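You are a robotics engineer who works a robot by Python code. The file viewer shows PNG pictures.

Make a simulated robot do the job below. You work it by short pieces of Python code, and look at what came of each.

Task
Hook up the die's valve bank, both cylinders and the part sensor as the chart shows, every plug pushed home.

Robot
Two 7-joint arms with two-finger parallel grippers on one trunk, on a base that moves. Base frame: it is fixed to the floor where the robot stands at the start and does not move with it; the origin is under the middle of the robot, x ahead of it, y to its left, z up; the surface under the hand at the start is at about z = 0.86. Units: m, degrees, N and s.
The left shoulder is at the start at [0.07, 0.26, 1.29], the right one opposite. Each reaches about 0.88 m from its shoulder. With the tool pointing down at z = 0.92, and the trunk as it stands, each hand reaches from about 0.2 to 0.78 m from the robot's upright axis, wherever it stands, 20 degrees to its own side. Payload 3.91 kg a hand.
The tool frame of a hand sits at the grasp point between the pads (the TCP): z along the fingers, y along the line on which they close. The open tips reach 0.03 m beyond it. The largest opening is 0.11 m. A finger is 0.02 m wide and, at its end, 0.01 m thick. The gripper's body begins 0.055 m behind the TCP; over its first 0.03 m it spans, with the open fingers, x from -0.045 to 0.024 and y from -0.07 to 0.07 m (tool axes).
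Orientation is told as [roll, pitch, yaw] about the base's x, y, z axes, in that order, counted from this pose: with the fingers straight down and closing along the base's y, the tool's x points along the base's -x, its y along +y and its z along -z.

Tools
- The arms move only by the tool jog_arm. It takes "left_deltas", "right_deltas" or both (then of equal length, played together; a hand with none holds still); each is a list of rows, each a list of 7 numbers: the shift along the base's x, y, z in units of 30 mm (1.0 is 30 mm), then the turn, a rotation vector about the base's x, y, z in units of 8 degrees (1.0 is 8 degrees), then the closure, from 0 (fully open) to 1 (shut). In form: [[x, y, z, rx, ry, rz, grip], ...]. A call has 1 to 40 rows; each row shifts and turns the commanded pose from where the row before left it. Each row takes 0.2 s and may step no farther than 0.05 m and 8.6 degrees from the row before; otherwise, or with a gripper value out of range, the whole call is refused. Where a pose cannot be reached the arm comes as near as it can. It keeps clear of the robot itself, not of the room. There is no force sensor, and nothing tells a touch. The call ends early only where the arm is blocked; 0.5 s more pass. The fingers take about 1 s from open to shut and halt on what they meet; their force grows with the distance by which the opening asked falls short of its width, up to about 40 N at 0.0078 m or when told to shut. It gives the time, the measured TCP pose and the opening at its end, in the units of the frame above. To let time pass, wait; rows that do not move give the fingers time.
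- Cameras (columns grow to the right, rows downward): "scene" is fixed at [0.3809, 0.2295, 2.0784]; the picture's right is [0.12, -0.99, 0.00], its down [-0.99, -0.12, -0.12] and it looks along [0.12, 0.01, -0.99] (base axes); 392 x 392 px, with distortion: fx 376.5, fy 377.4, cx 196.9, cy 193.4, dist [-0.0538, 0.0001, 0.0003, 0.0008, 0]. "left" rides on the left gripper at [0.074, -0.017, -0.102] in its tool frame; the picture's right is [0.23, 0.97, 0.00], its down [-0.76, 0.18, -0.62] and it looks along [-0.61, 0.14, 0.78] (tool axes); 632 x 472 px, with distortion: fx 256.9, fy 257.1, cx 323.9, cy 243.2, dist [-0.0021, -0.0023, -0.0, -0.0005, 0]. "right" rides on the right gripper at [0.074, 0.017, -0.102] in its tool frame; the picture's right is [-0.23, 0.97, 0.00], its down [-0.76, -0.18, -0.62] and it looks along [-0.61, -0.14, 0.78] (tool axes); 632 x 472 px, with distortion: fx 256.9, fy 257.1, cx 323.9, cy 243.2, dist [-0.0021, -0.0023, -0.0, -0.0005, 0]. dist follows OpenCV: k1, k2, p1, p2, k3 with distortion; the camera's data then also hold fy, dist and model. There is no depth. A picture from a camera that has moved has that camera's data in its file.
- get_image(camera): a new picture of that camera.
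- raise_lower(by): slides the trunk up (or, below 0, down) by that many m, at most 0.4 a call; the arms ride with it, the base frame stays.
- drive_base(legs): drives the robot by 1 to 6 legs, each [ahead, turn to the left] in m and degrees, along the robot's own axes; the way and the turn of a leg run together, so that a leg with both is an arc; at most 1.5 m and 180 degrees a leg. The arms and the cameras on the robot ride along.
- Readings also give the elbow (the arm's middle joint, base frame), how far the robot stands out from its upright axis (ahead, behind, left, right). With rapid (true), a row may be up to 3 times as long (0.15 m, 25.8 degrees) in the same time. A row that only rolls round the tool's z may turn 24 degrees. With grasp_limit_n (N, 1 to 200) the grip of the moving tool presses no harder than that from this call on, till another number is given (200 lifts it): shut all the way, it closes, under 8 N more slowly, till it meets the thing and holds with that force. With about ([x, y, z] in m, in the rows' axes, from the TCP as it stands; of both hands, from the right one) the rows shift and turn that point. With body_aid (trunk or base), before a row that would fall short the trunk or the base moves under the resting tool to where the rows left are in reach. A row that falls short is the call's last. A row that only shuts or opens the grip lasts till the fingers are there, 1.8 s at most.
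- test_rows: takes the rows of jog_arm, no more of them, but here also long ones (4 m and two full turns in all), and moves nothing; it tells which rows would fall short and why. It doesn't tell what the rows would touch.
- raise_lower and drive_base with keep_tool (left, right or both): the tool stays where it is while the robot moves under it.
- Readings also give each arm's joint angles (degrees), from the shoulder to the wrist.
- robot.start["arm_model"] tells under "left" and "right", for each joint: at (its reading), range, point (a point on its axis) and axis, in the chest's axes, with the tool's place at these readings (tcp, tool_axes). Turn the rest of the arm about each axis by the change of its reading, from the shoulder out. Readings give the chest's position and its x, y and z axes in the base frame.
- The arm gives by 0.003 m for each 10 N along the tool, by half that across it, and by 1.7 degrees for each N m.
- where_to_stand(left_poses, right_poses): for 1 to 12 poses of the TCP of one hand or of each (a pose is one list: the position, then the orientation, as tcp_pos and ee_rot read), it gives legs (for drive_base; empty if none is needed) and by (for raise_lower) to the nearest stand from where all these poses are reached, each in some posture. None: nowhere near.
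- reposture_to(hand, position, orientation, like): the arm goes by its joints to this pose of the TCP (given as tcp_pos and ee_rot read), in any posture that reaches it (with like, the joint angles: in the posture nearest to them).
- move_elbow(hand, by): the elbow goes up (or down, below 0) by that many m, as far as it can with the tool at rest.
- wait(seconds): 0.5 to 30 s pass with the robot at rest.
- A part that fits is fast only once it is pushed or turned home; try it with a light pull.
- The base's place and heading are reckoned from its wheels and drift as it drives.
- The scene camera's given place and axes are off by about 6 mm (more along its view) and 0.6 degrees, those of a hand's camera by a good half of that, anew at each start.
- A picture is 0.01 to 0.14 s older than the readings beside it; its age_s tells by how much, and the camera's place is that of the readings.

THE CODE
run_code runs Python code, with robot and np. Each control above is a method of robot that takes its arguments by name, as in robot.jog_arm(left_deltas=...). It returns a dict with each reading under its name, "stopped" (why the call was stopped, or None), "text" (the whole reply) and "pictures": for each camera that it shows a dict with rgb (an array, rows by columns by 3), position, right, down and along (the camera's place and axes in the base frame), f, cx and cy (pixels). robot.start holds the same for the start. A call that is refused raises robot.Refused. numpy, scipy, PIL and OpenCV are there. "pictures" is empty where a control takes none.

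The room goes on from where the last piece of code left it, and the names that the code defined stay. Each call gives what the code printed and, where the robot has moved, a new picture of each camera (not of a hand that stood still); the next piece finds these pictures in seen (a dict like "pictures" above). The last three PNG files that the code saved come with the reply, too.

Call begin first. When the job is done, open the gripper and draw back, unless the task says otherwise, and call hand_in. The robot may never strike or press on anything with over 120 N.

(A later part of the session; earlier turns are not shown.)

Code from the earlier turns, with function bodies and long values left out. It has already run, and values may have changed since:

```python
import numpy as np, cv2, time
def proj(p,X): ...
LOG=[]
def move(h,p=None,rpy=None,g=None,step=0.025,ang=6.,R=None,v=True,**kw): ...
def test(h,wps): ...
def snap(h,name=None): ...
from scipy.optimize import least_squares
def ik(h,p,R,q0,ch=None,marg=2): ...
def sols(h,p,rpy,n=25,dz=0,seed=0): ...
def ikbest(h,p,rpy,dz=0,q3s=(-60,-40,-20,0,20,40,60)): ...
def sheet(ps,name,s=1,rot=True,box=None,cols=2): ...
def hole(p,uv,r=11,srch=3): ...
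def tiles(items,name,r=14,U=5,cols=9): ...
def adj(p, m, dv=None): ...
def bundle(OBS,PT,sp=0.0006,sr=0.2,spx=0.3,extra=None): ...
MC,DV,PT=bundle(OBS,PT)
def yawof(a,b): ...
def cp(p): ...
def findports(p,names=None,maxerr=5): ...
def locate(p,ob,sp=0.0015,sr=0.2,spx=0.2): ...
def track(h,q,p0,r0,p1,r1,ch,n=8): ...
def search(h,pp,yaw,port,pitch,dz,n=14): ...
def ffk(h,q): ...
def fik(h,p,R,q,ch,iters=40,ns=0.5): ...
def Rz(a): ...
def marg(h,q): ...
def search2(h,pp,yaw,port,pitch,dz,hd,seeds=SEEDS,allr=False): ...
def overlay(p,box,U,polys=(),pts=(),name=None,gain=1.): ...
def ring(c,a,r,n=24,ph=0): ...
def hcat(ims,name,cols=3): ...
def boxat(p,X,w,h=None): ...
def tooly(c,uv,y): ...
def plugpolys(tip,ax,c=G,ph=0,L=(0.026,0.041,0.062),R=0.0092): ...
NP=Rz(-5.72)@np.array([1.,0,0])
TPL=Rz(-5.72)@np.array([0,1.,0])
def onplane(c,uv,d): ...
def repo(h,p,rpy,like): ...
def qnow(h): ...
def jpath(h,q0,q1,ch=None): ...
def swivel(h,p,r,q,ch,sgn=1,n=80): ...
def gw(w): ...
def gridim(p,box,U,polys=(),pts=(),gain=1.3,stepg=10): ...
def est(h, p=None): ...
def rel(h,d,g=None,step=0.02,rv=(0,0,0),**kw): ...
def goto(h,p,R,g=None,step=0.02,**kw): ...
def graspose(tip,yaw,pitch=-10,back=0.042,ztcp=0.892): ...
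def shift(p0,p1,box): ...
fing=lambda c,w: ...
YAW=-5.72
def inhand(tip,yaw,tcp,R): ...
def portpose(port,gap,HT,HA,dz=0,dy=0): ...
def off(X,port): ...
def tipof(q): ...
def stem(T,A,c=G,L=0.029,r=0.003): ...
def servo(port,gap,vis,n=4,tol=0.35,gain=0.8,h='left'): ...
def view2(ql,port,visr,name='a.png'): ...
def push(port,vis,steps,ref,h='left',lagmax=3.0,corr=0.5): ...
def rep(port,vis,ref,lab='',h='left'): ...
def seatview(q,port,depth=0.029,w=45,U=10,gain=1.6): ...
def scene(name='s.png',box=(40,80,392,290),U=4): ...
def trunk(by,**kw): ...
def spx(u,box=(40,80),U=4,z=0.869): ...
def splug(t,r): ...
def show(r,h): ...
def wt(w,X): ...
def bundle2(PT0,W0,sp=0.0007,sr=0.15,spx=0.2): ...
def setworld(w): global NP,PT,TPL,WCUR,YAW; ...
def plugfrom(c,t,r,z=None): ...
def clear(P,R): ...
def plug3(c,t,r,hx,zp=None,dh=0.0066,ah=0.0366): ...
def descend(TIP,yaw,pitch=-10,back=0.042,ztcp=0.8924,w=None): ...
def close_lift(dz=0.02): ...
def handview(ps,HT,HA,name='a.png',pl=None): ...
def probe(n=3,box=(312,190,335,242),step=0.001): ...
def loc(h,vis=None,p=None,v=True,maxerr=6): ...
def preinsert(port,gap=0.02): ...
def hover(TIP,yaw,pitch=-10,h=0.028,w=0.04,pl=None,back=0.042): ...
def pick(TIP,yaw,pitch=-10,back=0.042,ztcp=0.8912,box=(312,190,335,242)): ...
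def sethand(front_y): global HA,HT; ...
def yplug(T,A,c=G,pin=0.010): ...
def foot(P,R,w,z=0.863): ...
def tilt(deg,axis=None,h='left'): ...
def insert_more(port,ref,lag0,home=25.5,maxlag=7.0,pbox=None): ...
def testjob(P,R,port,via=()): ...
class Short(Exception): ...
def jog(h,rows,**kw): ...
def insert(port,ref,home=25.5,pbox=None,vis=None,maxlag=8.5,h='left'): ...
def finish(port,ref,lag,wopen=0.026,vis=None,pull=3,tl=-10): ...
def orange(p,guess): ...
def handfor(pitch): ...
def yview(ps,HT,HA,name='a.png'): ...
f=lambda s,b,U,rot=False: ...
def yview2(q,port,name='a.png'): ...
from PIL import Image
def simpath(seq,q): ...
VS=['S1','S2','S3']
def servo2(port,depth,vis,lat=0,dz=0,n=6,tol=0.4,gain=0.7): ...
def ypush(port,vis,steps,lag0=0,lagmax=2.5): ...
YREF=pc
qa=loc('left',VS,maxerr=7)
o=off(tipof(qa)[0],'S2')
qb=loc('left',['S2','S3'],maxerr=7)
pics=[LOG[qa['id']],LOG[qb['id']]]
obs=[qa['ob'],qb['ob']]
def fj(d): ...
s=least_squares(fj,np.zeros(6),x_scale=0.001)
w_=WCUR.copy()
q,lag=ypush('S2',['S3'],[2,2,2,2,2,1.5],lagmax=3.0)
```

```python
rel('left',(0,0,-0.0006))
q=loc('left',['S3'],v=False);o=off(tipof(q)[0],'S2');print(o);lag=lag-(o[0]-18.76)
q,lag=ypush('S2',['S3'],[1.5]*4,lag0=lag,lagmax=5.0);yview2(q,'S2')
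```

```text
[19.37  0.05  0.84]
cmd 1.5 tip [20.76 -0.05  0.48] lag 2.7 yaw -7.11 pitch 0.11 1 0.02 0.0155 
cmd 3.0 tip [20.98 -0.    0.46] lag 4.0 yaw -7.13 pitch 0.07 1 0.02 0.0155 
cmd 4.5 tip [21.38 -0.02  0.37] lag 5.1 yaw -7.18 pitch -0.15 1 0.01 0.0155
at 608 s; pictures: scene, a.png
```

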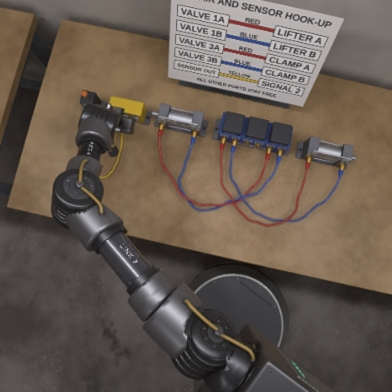

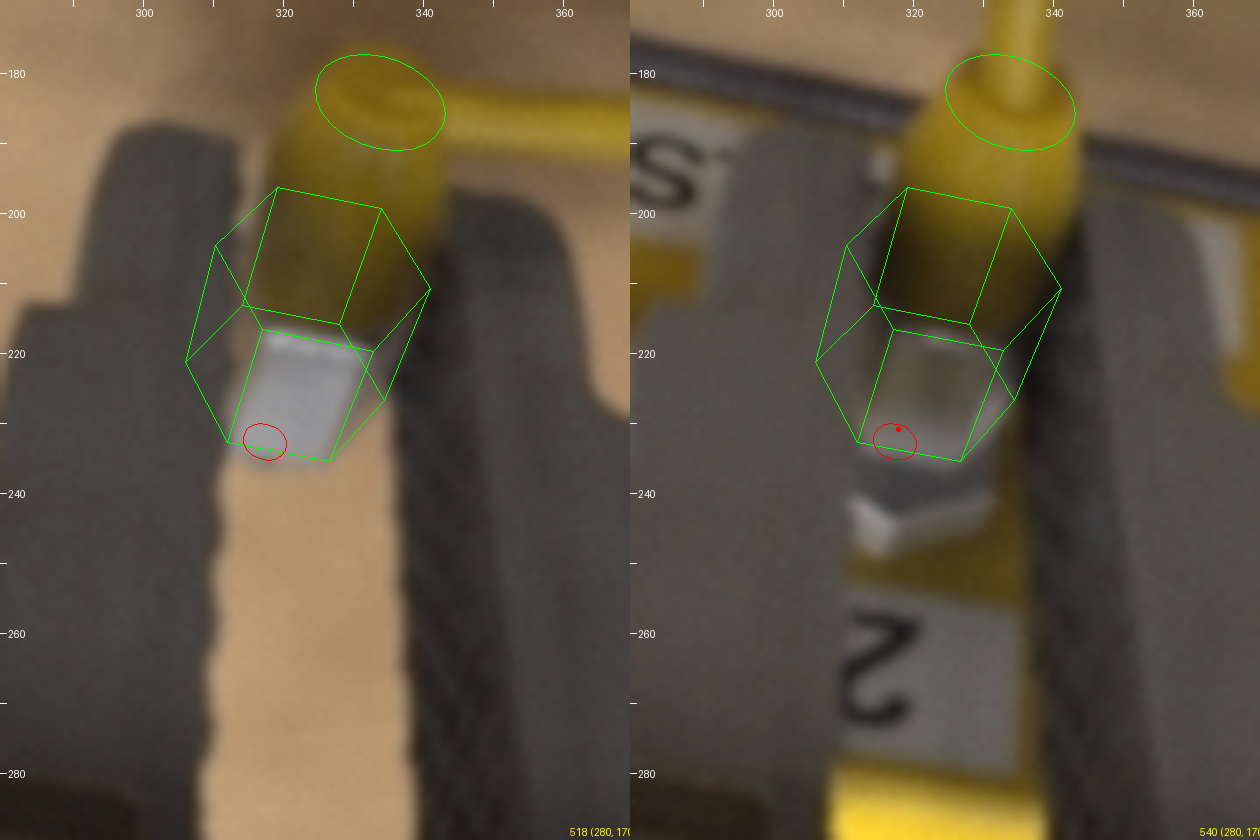

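```python
q,lag=ypush('S2',['S3'],[1.1]*10,lag0=lag,lagmax=7.8);yview2(q,'S2')
```

```text
cmd 1.1 tip [22.02 -0.1   0.33] lag 5.6 yaw -7.25 pitch -0.29 1 0.00 0.0155 
cmd 2.2 tip [22.31 -0.06  0.37] lag 6.4 yaw -7.23 pitch -0.24 1 0.00 0.0155 
cmd 3.3 tip [22.48 -0.01  0.58] lag 7.3 yaw -7.23 pitch -0.38 1 0.01 0.0155 
cmd 4.4 tip [25.86 -0.03  0.67] lag 5.0 yaw -7.23 pitch -0.19 1 0.02 0.0155 
cmd 5.5 tip [26.77 -0.01  0.34] lag 5.2 yaw -7.18 pitch -0.32 1 0.01 0.0155 
cmd 6.6 tip [25.56  0.15  1.28] lag 7.5 yaw -7.14 pitch -0.53 1 0.02 0.0155 
cmd 7.7 tip [25.56  0.15  1.29] lag 8.6 yaw -7.13 pitch -0.53 1 0.02 0.0155
at 612 s; pictures: scene, left, a.png
```

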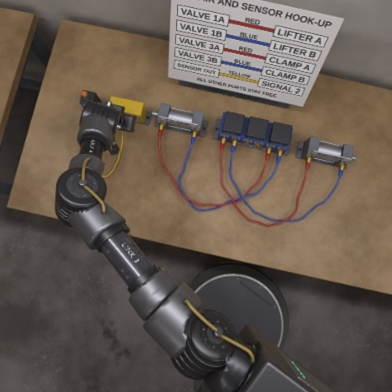

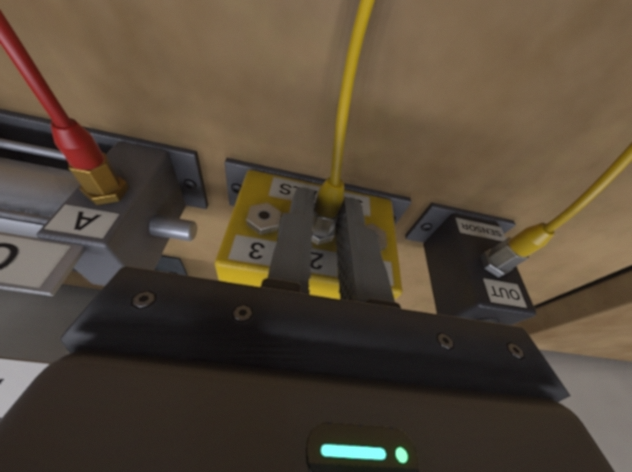

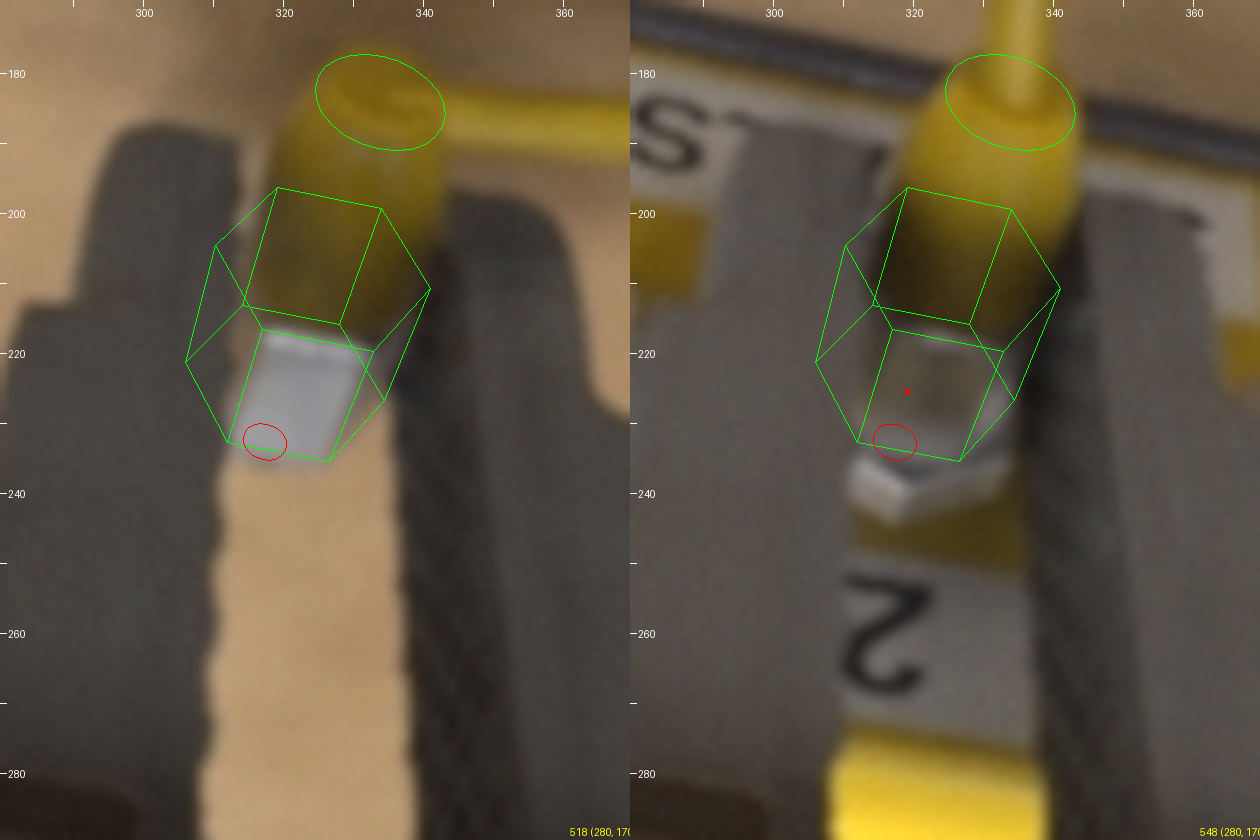

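```python
finish('S2',YREF,6.6,vis=['S3'],pull=2.7,tl=0)
rel('left',(0,0,0.03),step=0.012)
q=loc('left',['S1','S3'],maxerr=7);seatview(q,'S2',0.028).save('a.png')
```

```text
-6.6 tip [26.34  0.04  0.89] yaw -7.07 pitch 0.11 slip (array([-2.28,  5.18]), 0.584) 1 0.0155 
-2.7 tip [26.92 -0.05  0.51] yaw -7.08 pitch 0.50 slip (array([-2.26,  5.08]), 0.607) 1 0.0155 
2.7 tip [26.25  0.02  1.08] yaw -7.18 pitch 0.38 slip (array([-2.36,  5.04]), 0.596) 1 0.0155 
left t=613.9 pos [0.727 0.484 0.934] rot [0.0, -17.4, -7.2] w 0.0262 q [46.7, 82.0, -81.7, 60.3, -39.0, 9.1, 98.6] 
left t=616.7 pos [0.696 0.487 0.985] rot [0.1, -17.4, -7.2] w 0.0262 q [47.7, 91.5, -79.4, 74.5, -42.3, 5.6, 101.9] 
left loc ['S1', 'S3'] dv mm [ 0.6  0.8 -1.5] deg [ 0.05  0.   -0.02] maxres 0.09
at 618 s; pictures: scene, left, a.png
```

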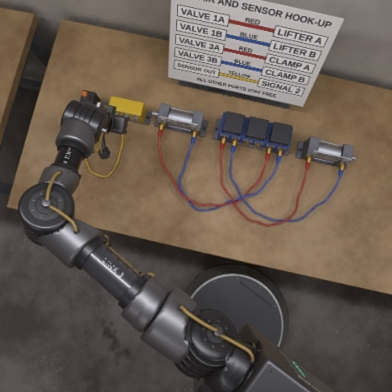

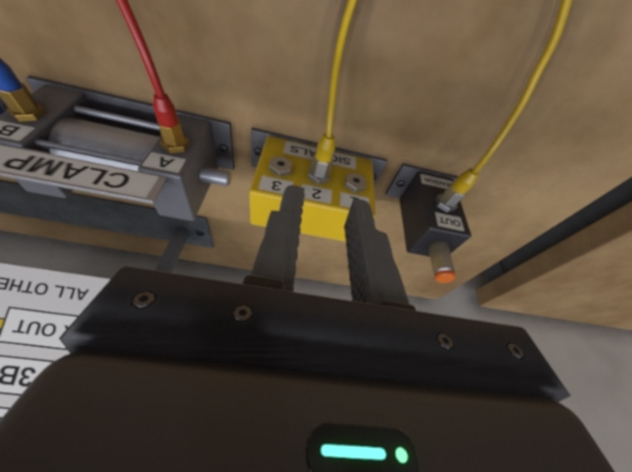

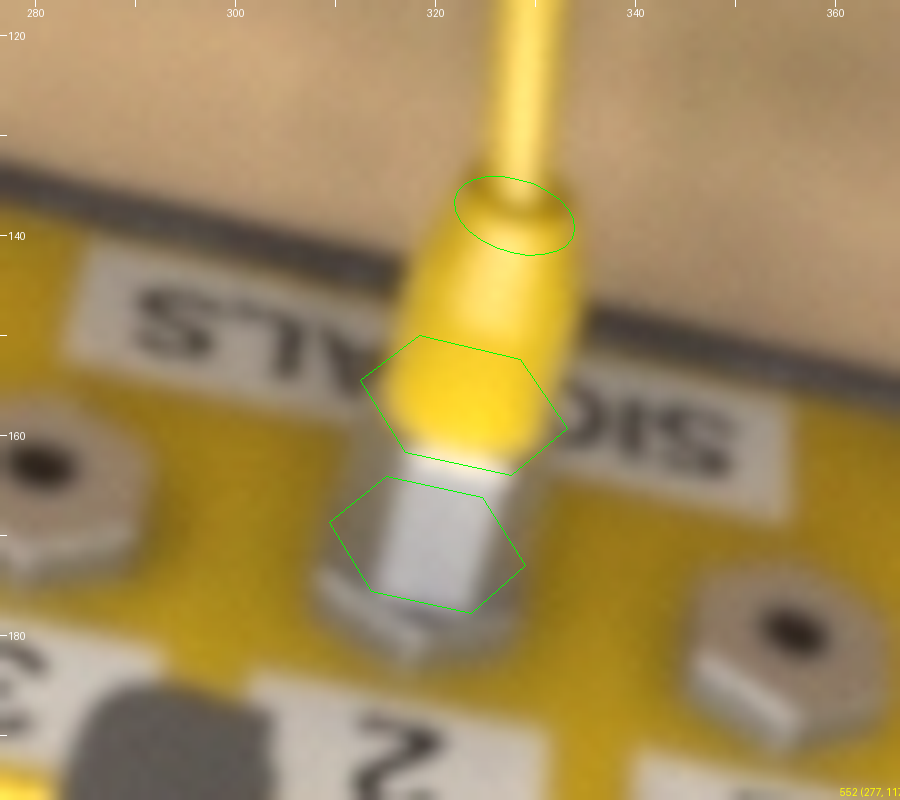

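```python
def vp(k1,k2): 
    m=(PT[k1]+PT[k2])/2-0.045*NP;m[2]=1.03;return m
wps=[vp('S2','OUT'),vp('CA','CB'),vp('V1A','V3B'),vp('LA','LB')]
test('left',[(w,(0,-15,YAW)) for w in wps])
views=[]
for w in wps[:3]:
    move('left',w,(0,-15,YAW),g=0.0,step=0.025);views.append(cp(snap('left')))
def crop(v,k,U=6):
    u=proj(v,PT[k]-0.012*NP);x,y=int(u[0]),int(u[1]);return Image.fromarray(np.clip(v['rgb']*1.4,0,255).astype(np.uint8)).crop((x-26,y-34,x+26,y+34)).resize((52*U,68*U),Image.BICUBIC)
hcat([crop(views[0],'S2'),crop(views[0],'OUT'),crop(views[1],'CB'),crop(views[1],'CA')],'a.png')
hcat([crop(views[2],k) for k in('V3B','V3A','V1B','V1A')],'b.png')
```

```text
left hand would fall short: row 9, 10 (row 9: joint 5, 7 at its end (1 is at the shoulder); short by 0.039 m and 0.0 degrees; another posture of the arm reaches the last pose; with body_aid the robot looks for a place from which the rows are in reach)
left t=618.9 pos [0.708 0.546 1.027] rot [0.0, -15.0, -7.3] w 0.1102 q [51.0, 89.4, -71.7, 56.1, -57.1, 12.8, 85.5] 
left t=621.6 pos [0.685 0.314 1.032] rot [0.0, -15.0, -7.3] w 0.1102 q [54.0, 83.9, -64.3, 97.0, -67.8, -13.4, 123.9] 
left t=624.2 pos [0.649 0.074 1.029] rot [0.0, -15.0, -7.3] w 0.1102 q [82.6, 54.9, -94.2, 106.2, -77.1, -21.4, 163.9]
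at 624 s; pictures: scene, left, a.png, b.png
```

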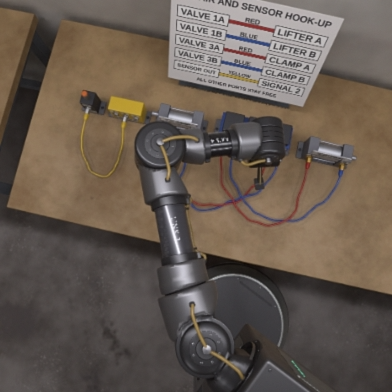

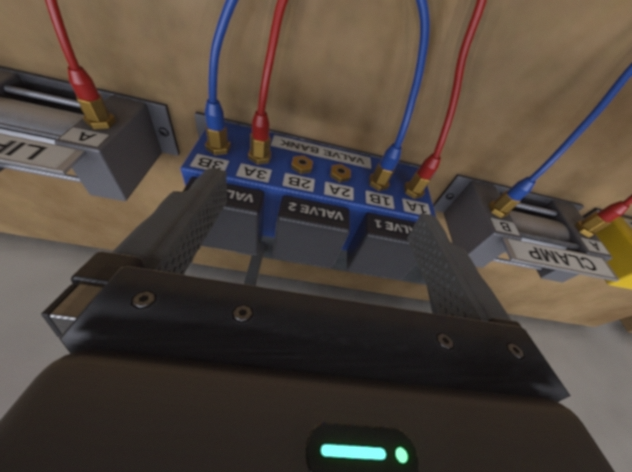

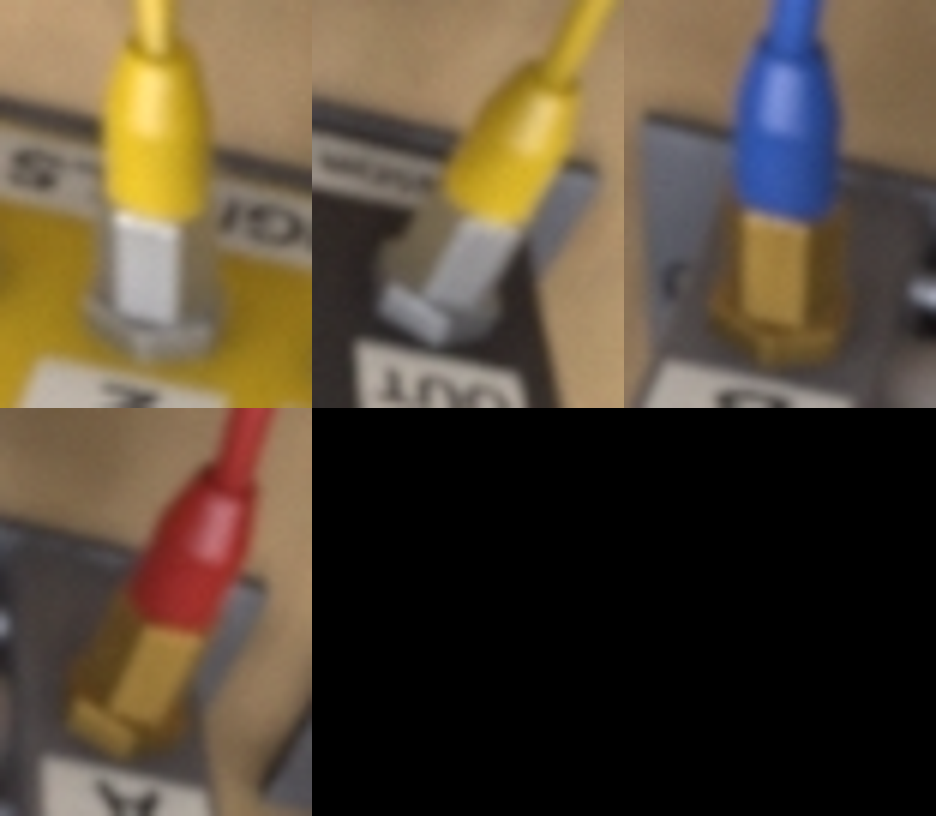

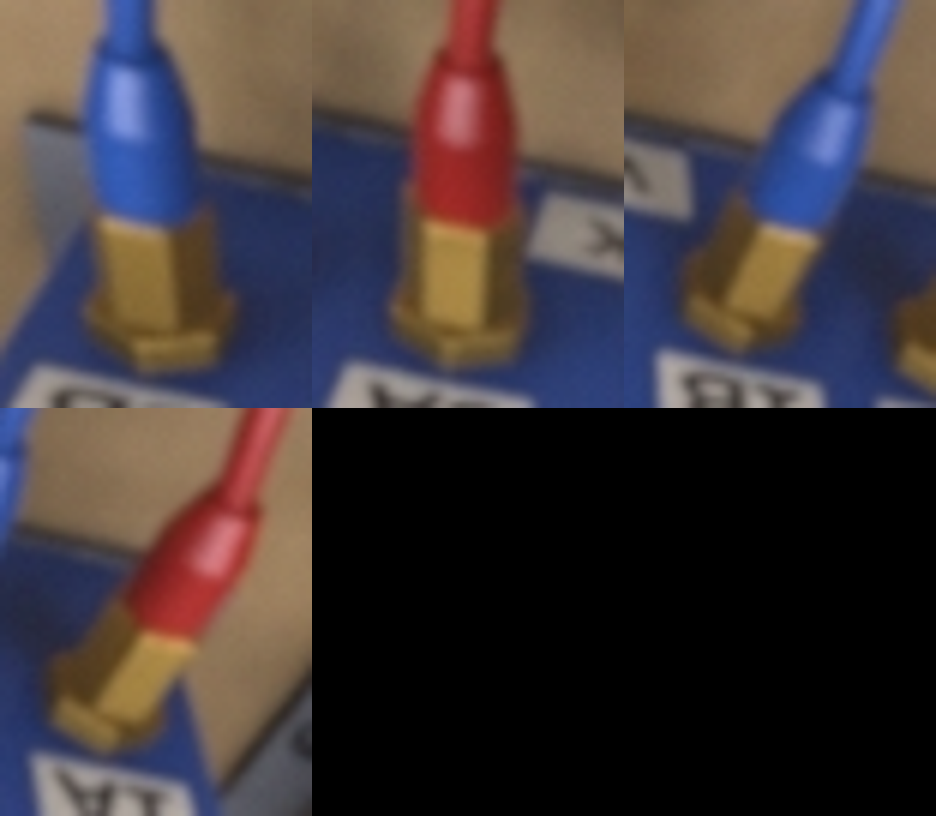

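```python
wp=(np.array([0.60,-0.06,1.03]),(0,-15,-35))
r=test('left',[wp])
if 'every row' in r['text']:
    move('left',wp[0],wp[1],step=0.02);v=cp(snap('left'))
    hcat([crop(v,'LB',8),crop(v,'LA',8)],'a.png')
```

```text
every row is in reach
left t=626.4 pos [ 0.601 -0.06   1.03 ] rot [0.2, -15.0, -35.0] w 0.1102 q [86.2, 39.0, -98.7, 105.8, -73.1, -19.2, 151.3]
at 626 s; pictures: scene, left, a.png
```

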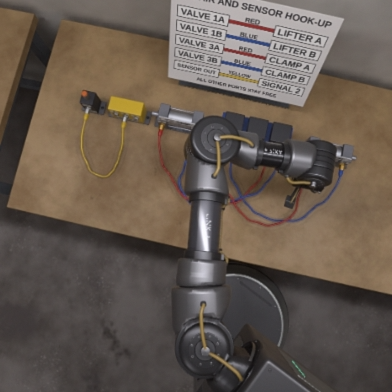

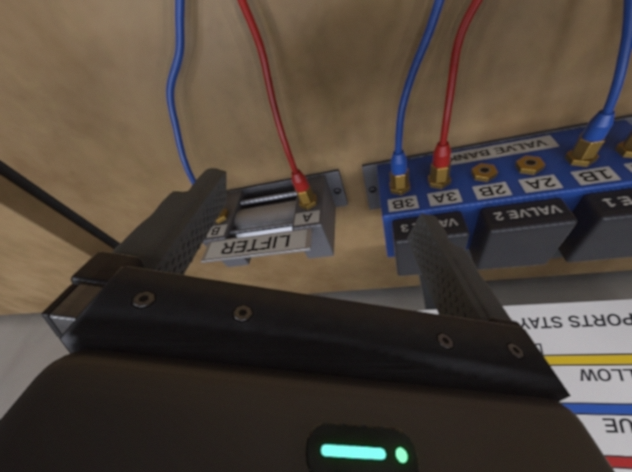

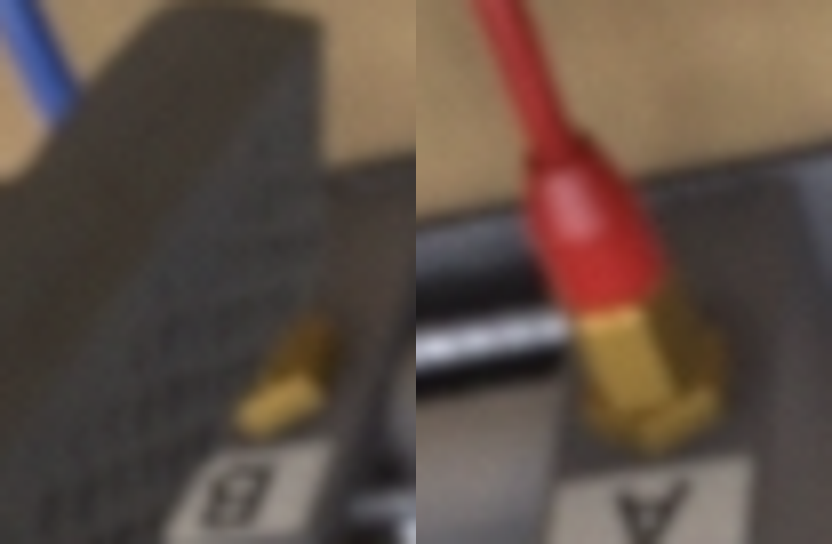

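```python
wp=(np.array([0.60,-0.11,1.03]),(0,-15,-45))
r=test('left',[wp])
if 'every row' in r['text']:
    move('left',wp[0],wp[1],step=0.02);v=cp(snap('left'))
    hcat([crop(v,'LB',8),crop(v,'LA',8)],'a.png')
out=[((0.52,0.10,1.12),(0,-15,-30)),((0.42,0.40,1.15),(0,-10,-10)),((0.30,0.50,1.15),(0,-10,0))]
r=test('left',out)
```

```text
every row is in reach
left t=627.6 pos [ 0.601 -0.109  1.028] rot [-0.2, -14.9, -45.0] w 0.1102 q [85.6, 33.2, -97.9, 98.3, -70.5, -16.4, 139.3] 
left hand would fall short: row 4, 5, 6, 7, 8, 9 (row 4: joint 3, 4 at its end (1 is at the shoulder); short by 0.057 m and 4.0 degrees; another posture of the arm reaches the last pose; with body_aid the robot looks for a place from which the rows are in reach)
at 628 s; pictures: scene, left, a.png
```

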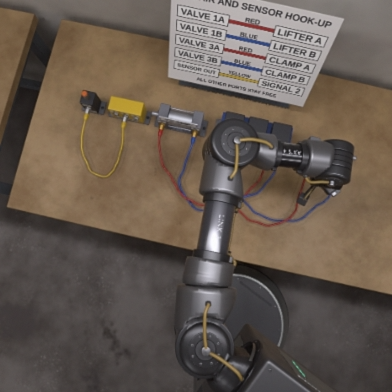

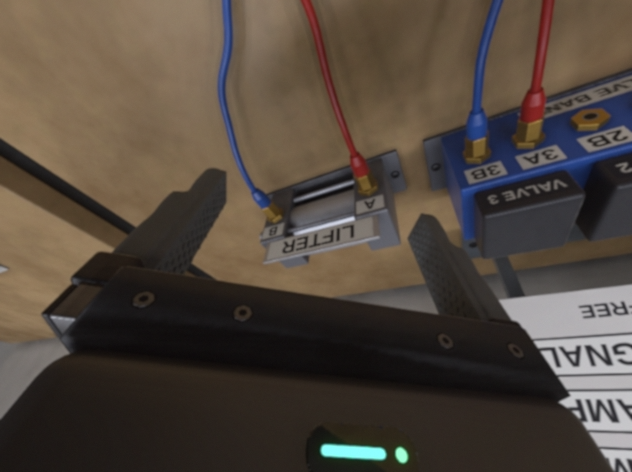

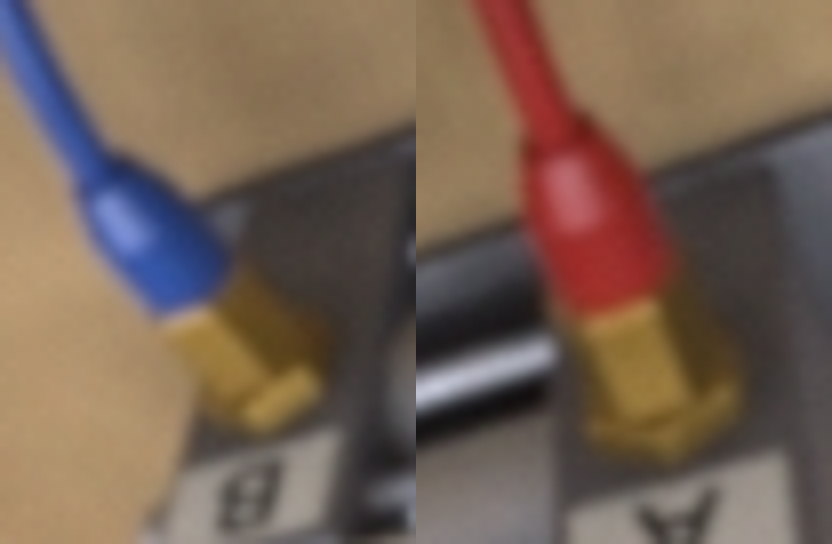

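```python
out=[((0.61,0.08,1.06),(0,-15,-25)),((0.61,0.35,1.07),(0,-15,-10)),((0.50,0.62,1.08),(0,-10,0)),((0.33,0.72,1.08),(0,-5,15))]
r=test('left',out)
if 'every row' in r['text']:
    for w in out: move('left',w[0],w[1],step=0.03)
    r=robot.wait(seconds=3)
    sc=scene(box=(40,0,392,260),U=4)
```

```text
every row is in reach
left t=629.4 pos [0.611 0.078 1.061] rot [-0.2, -15.4, -24.8] w 0.1102 q [90.8, 59.5, -101.4, 118.4, -73.4, -18.4, 153.6] 
left t=631.9 pos [0.606 0.355 1.071] rot [0.0, -14.6, -9.9] w 0.1102 q [89.6, 98.5, -96.4, 113.7, -71.8, -11.2, 124.9] 
left t=634.6 pos [0.503 0.616 1.08 ] rot [0.0, -10.1, -0.3] w 0.1102 q [78.6, 120.9, -93.7, 87.0, -66.5, 6.9, 89.0] 
left t=636.5 pos [0.326 0.723 1.079] rot [0.0, -4.9, 15.3] w 0.1102 q [78.2, 135.1, -102.5, 75.9, -66.7, 14.0, 79.7]
at 640 s; pictures: scene, left, s.png
```

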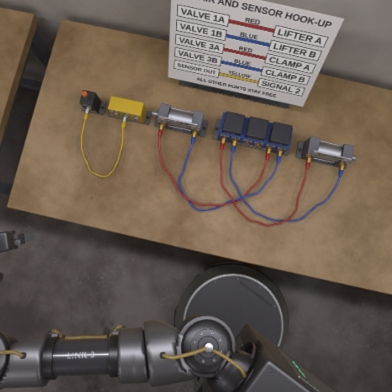

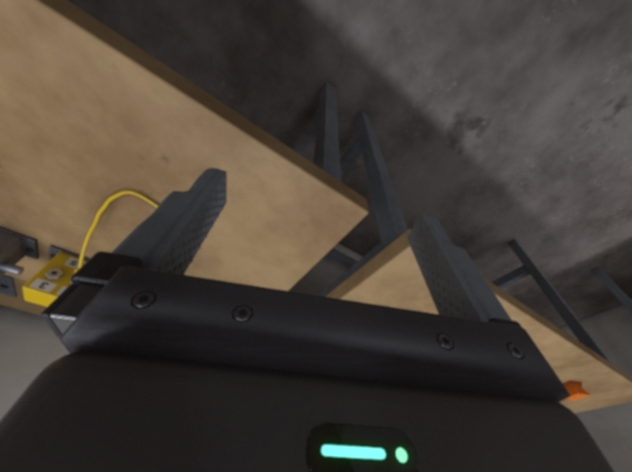

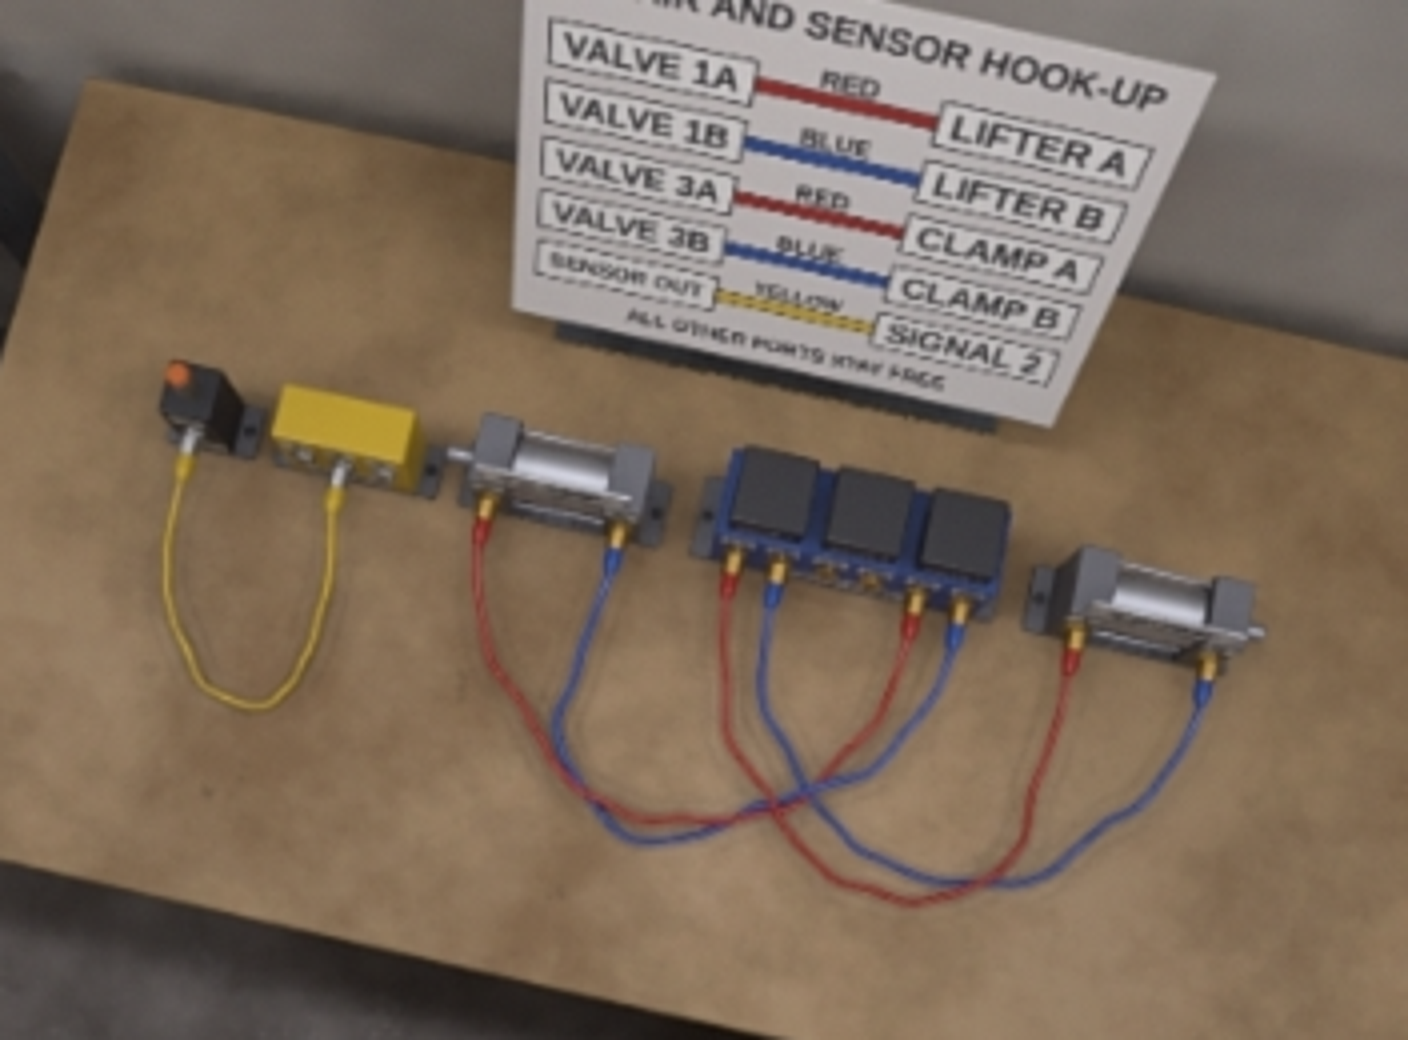

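```python
a=robot.start['pictures']['scene']['rgb'];b=sc['rgb']
for n,bx in dict(chart=(185,14,320,85),valves=(218,112,292,140),clamp=(155,103,205,122),lifter=(305,135,356,155),signals=(106,94,147,112),sensor=(79,88,102,106)).items(): print(n,shift({'rgb':a},{'rgb':b},bx))
Image.fromarray(np.hstack([a,b])).resize((1568,784),Image.BICUBIC).save('a.png')
```

```text
chart (array([-0.01,  0.  ]), 0.993)
valves (array([-0.03, -0.09]), 0.987)
clamp (array([ 0.  , -0.04]), 0.997)
lifter (array([-0.01, -0.03]), 0.999)
signals (array([ 0.01, -0.08]), 0.998)
sensor (array([-0.  , -0.01]), 0.998)
at 640 s; pictures: a.png
```

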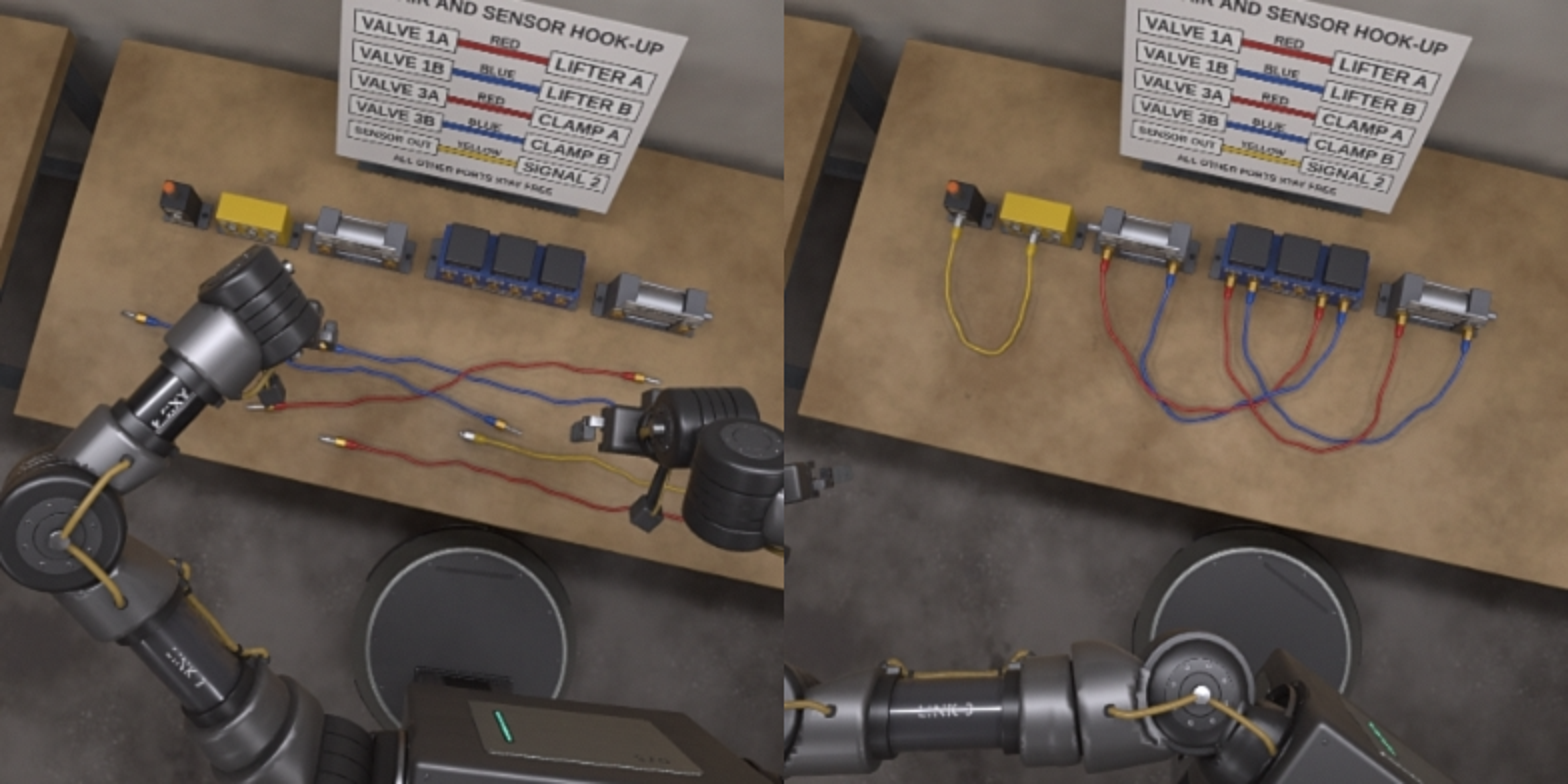

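Request:
hand_in()

```text
Handed in.
```

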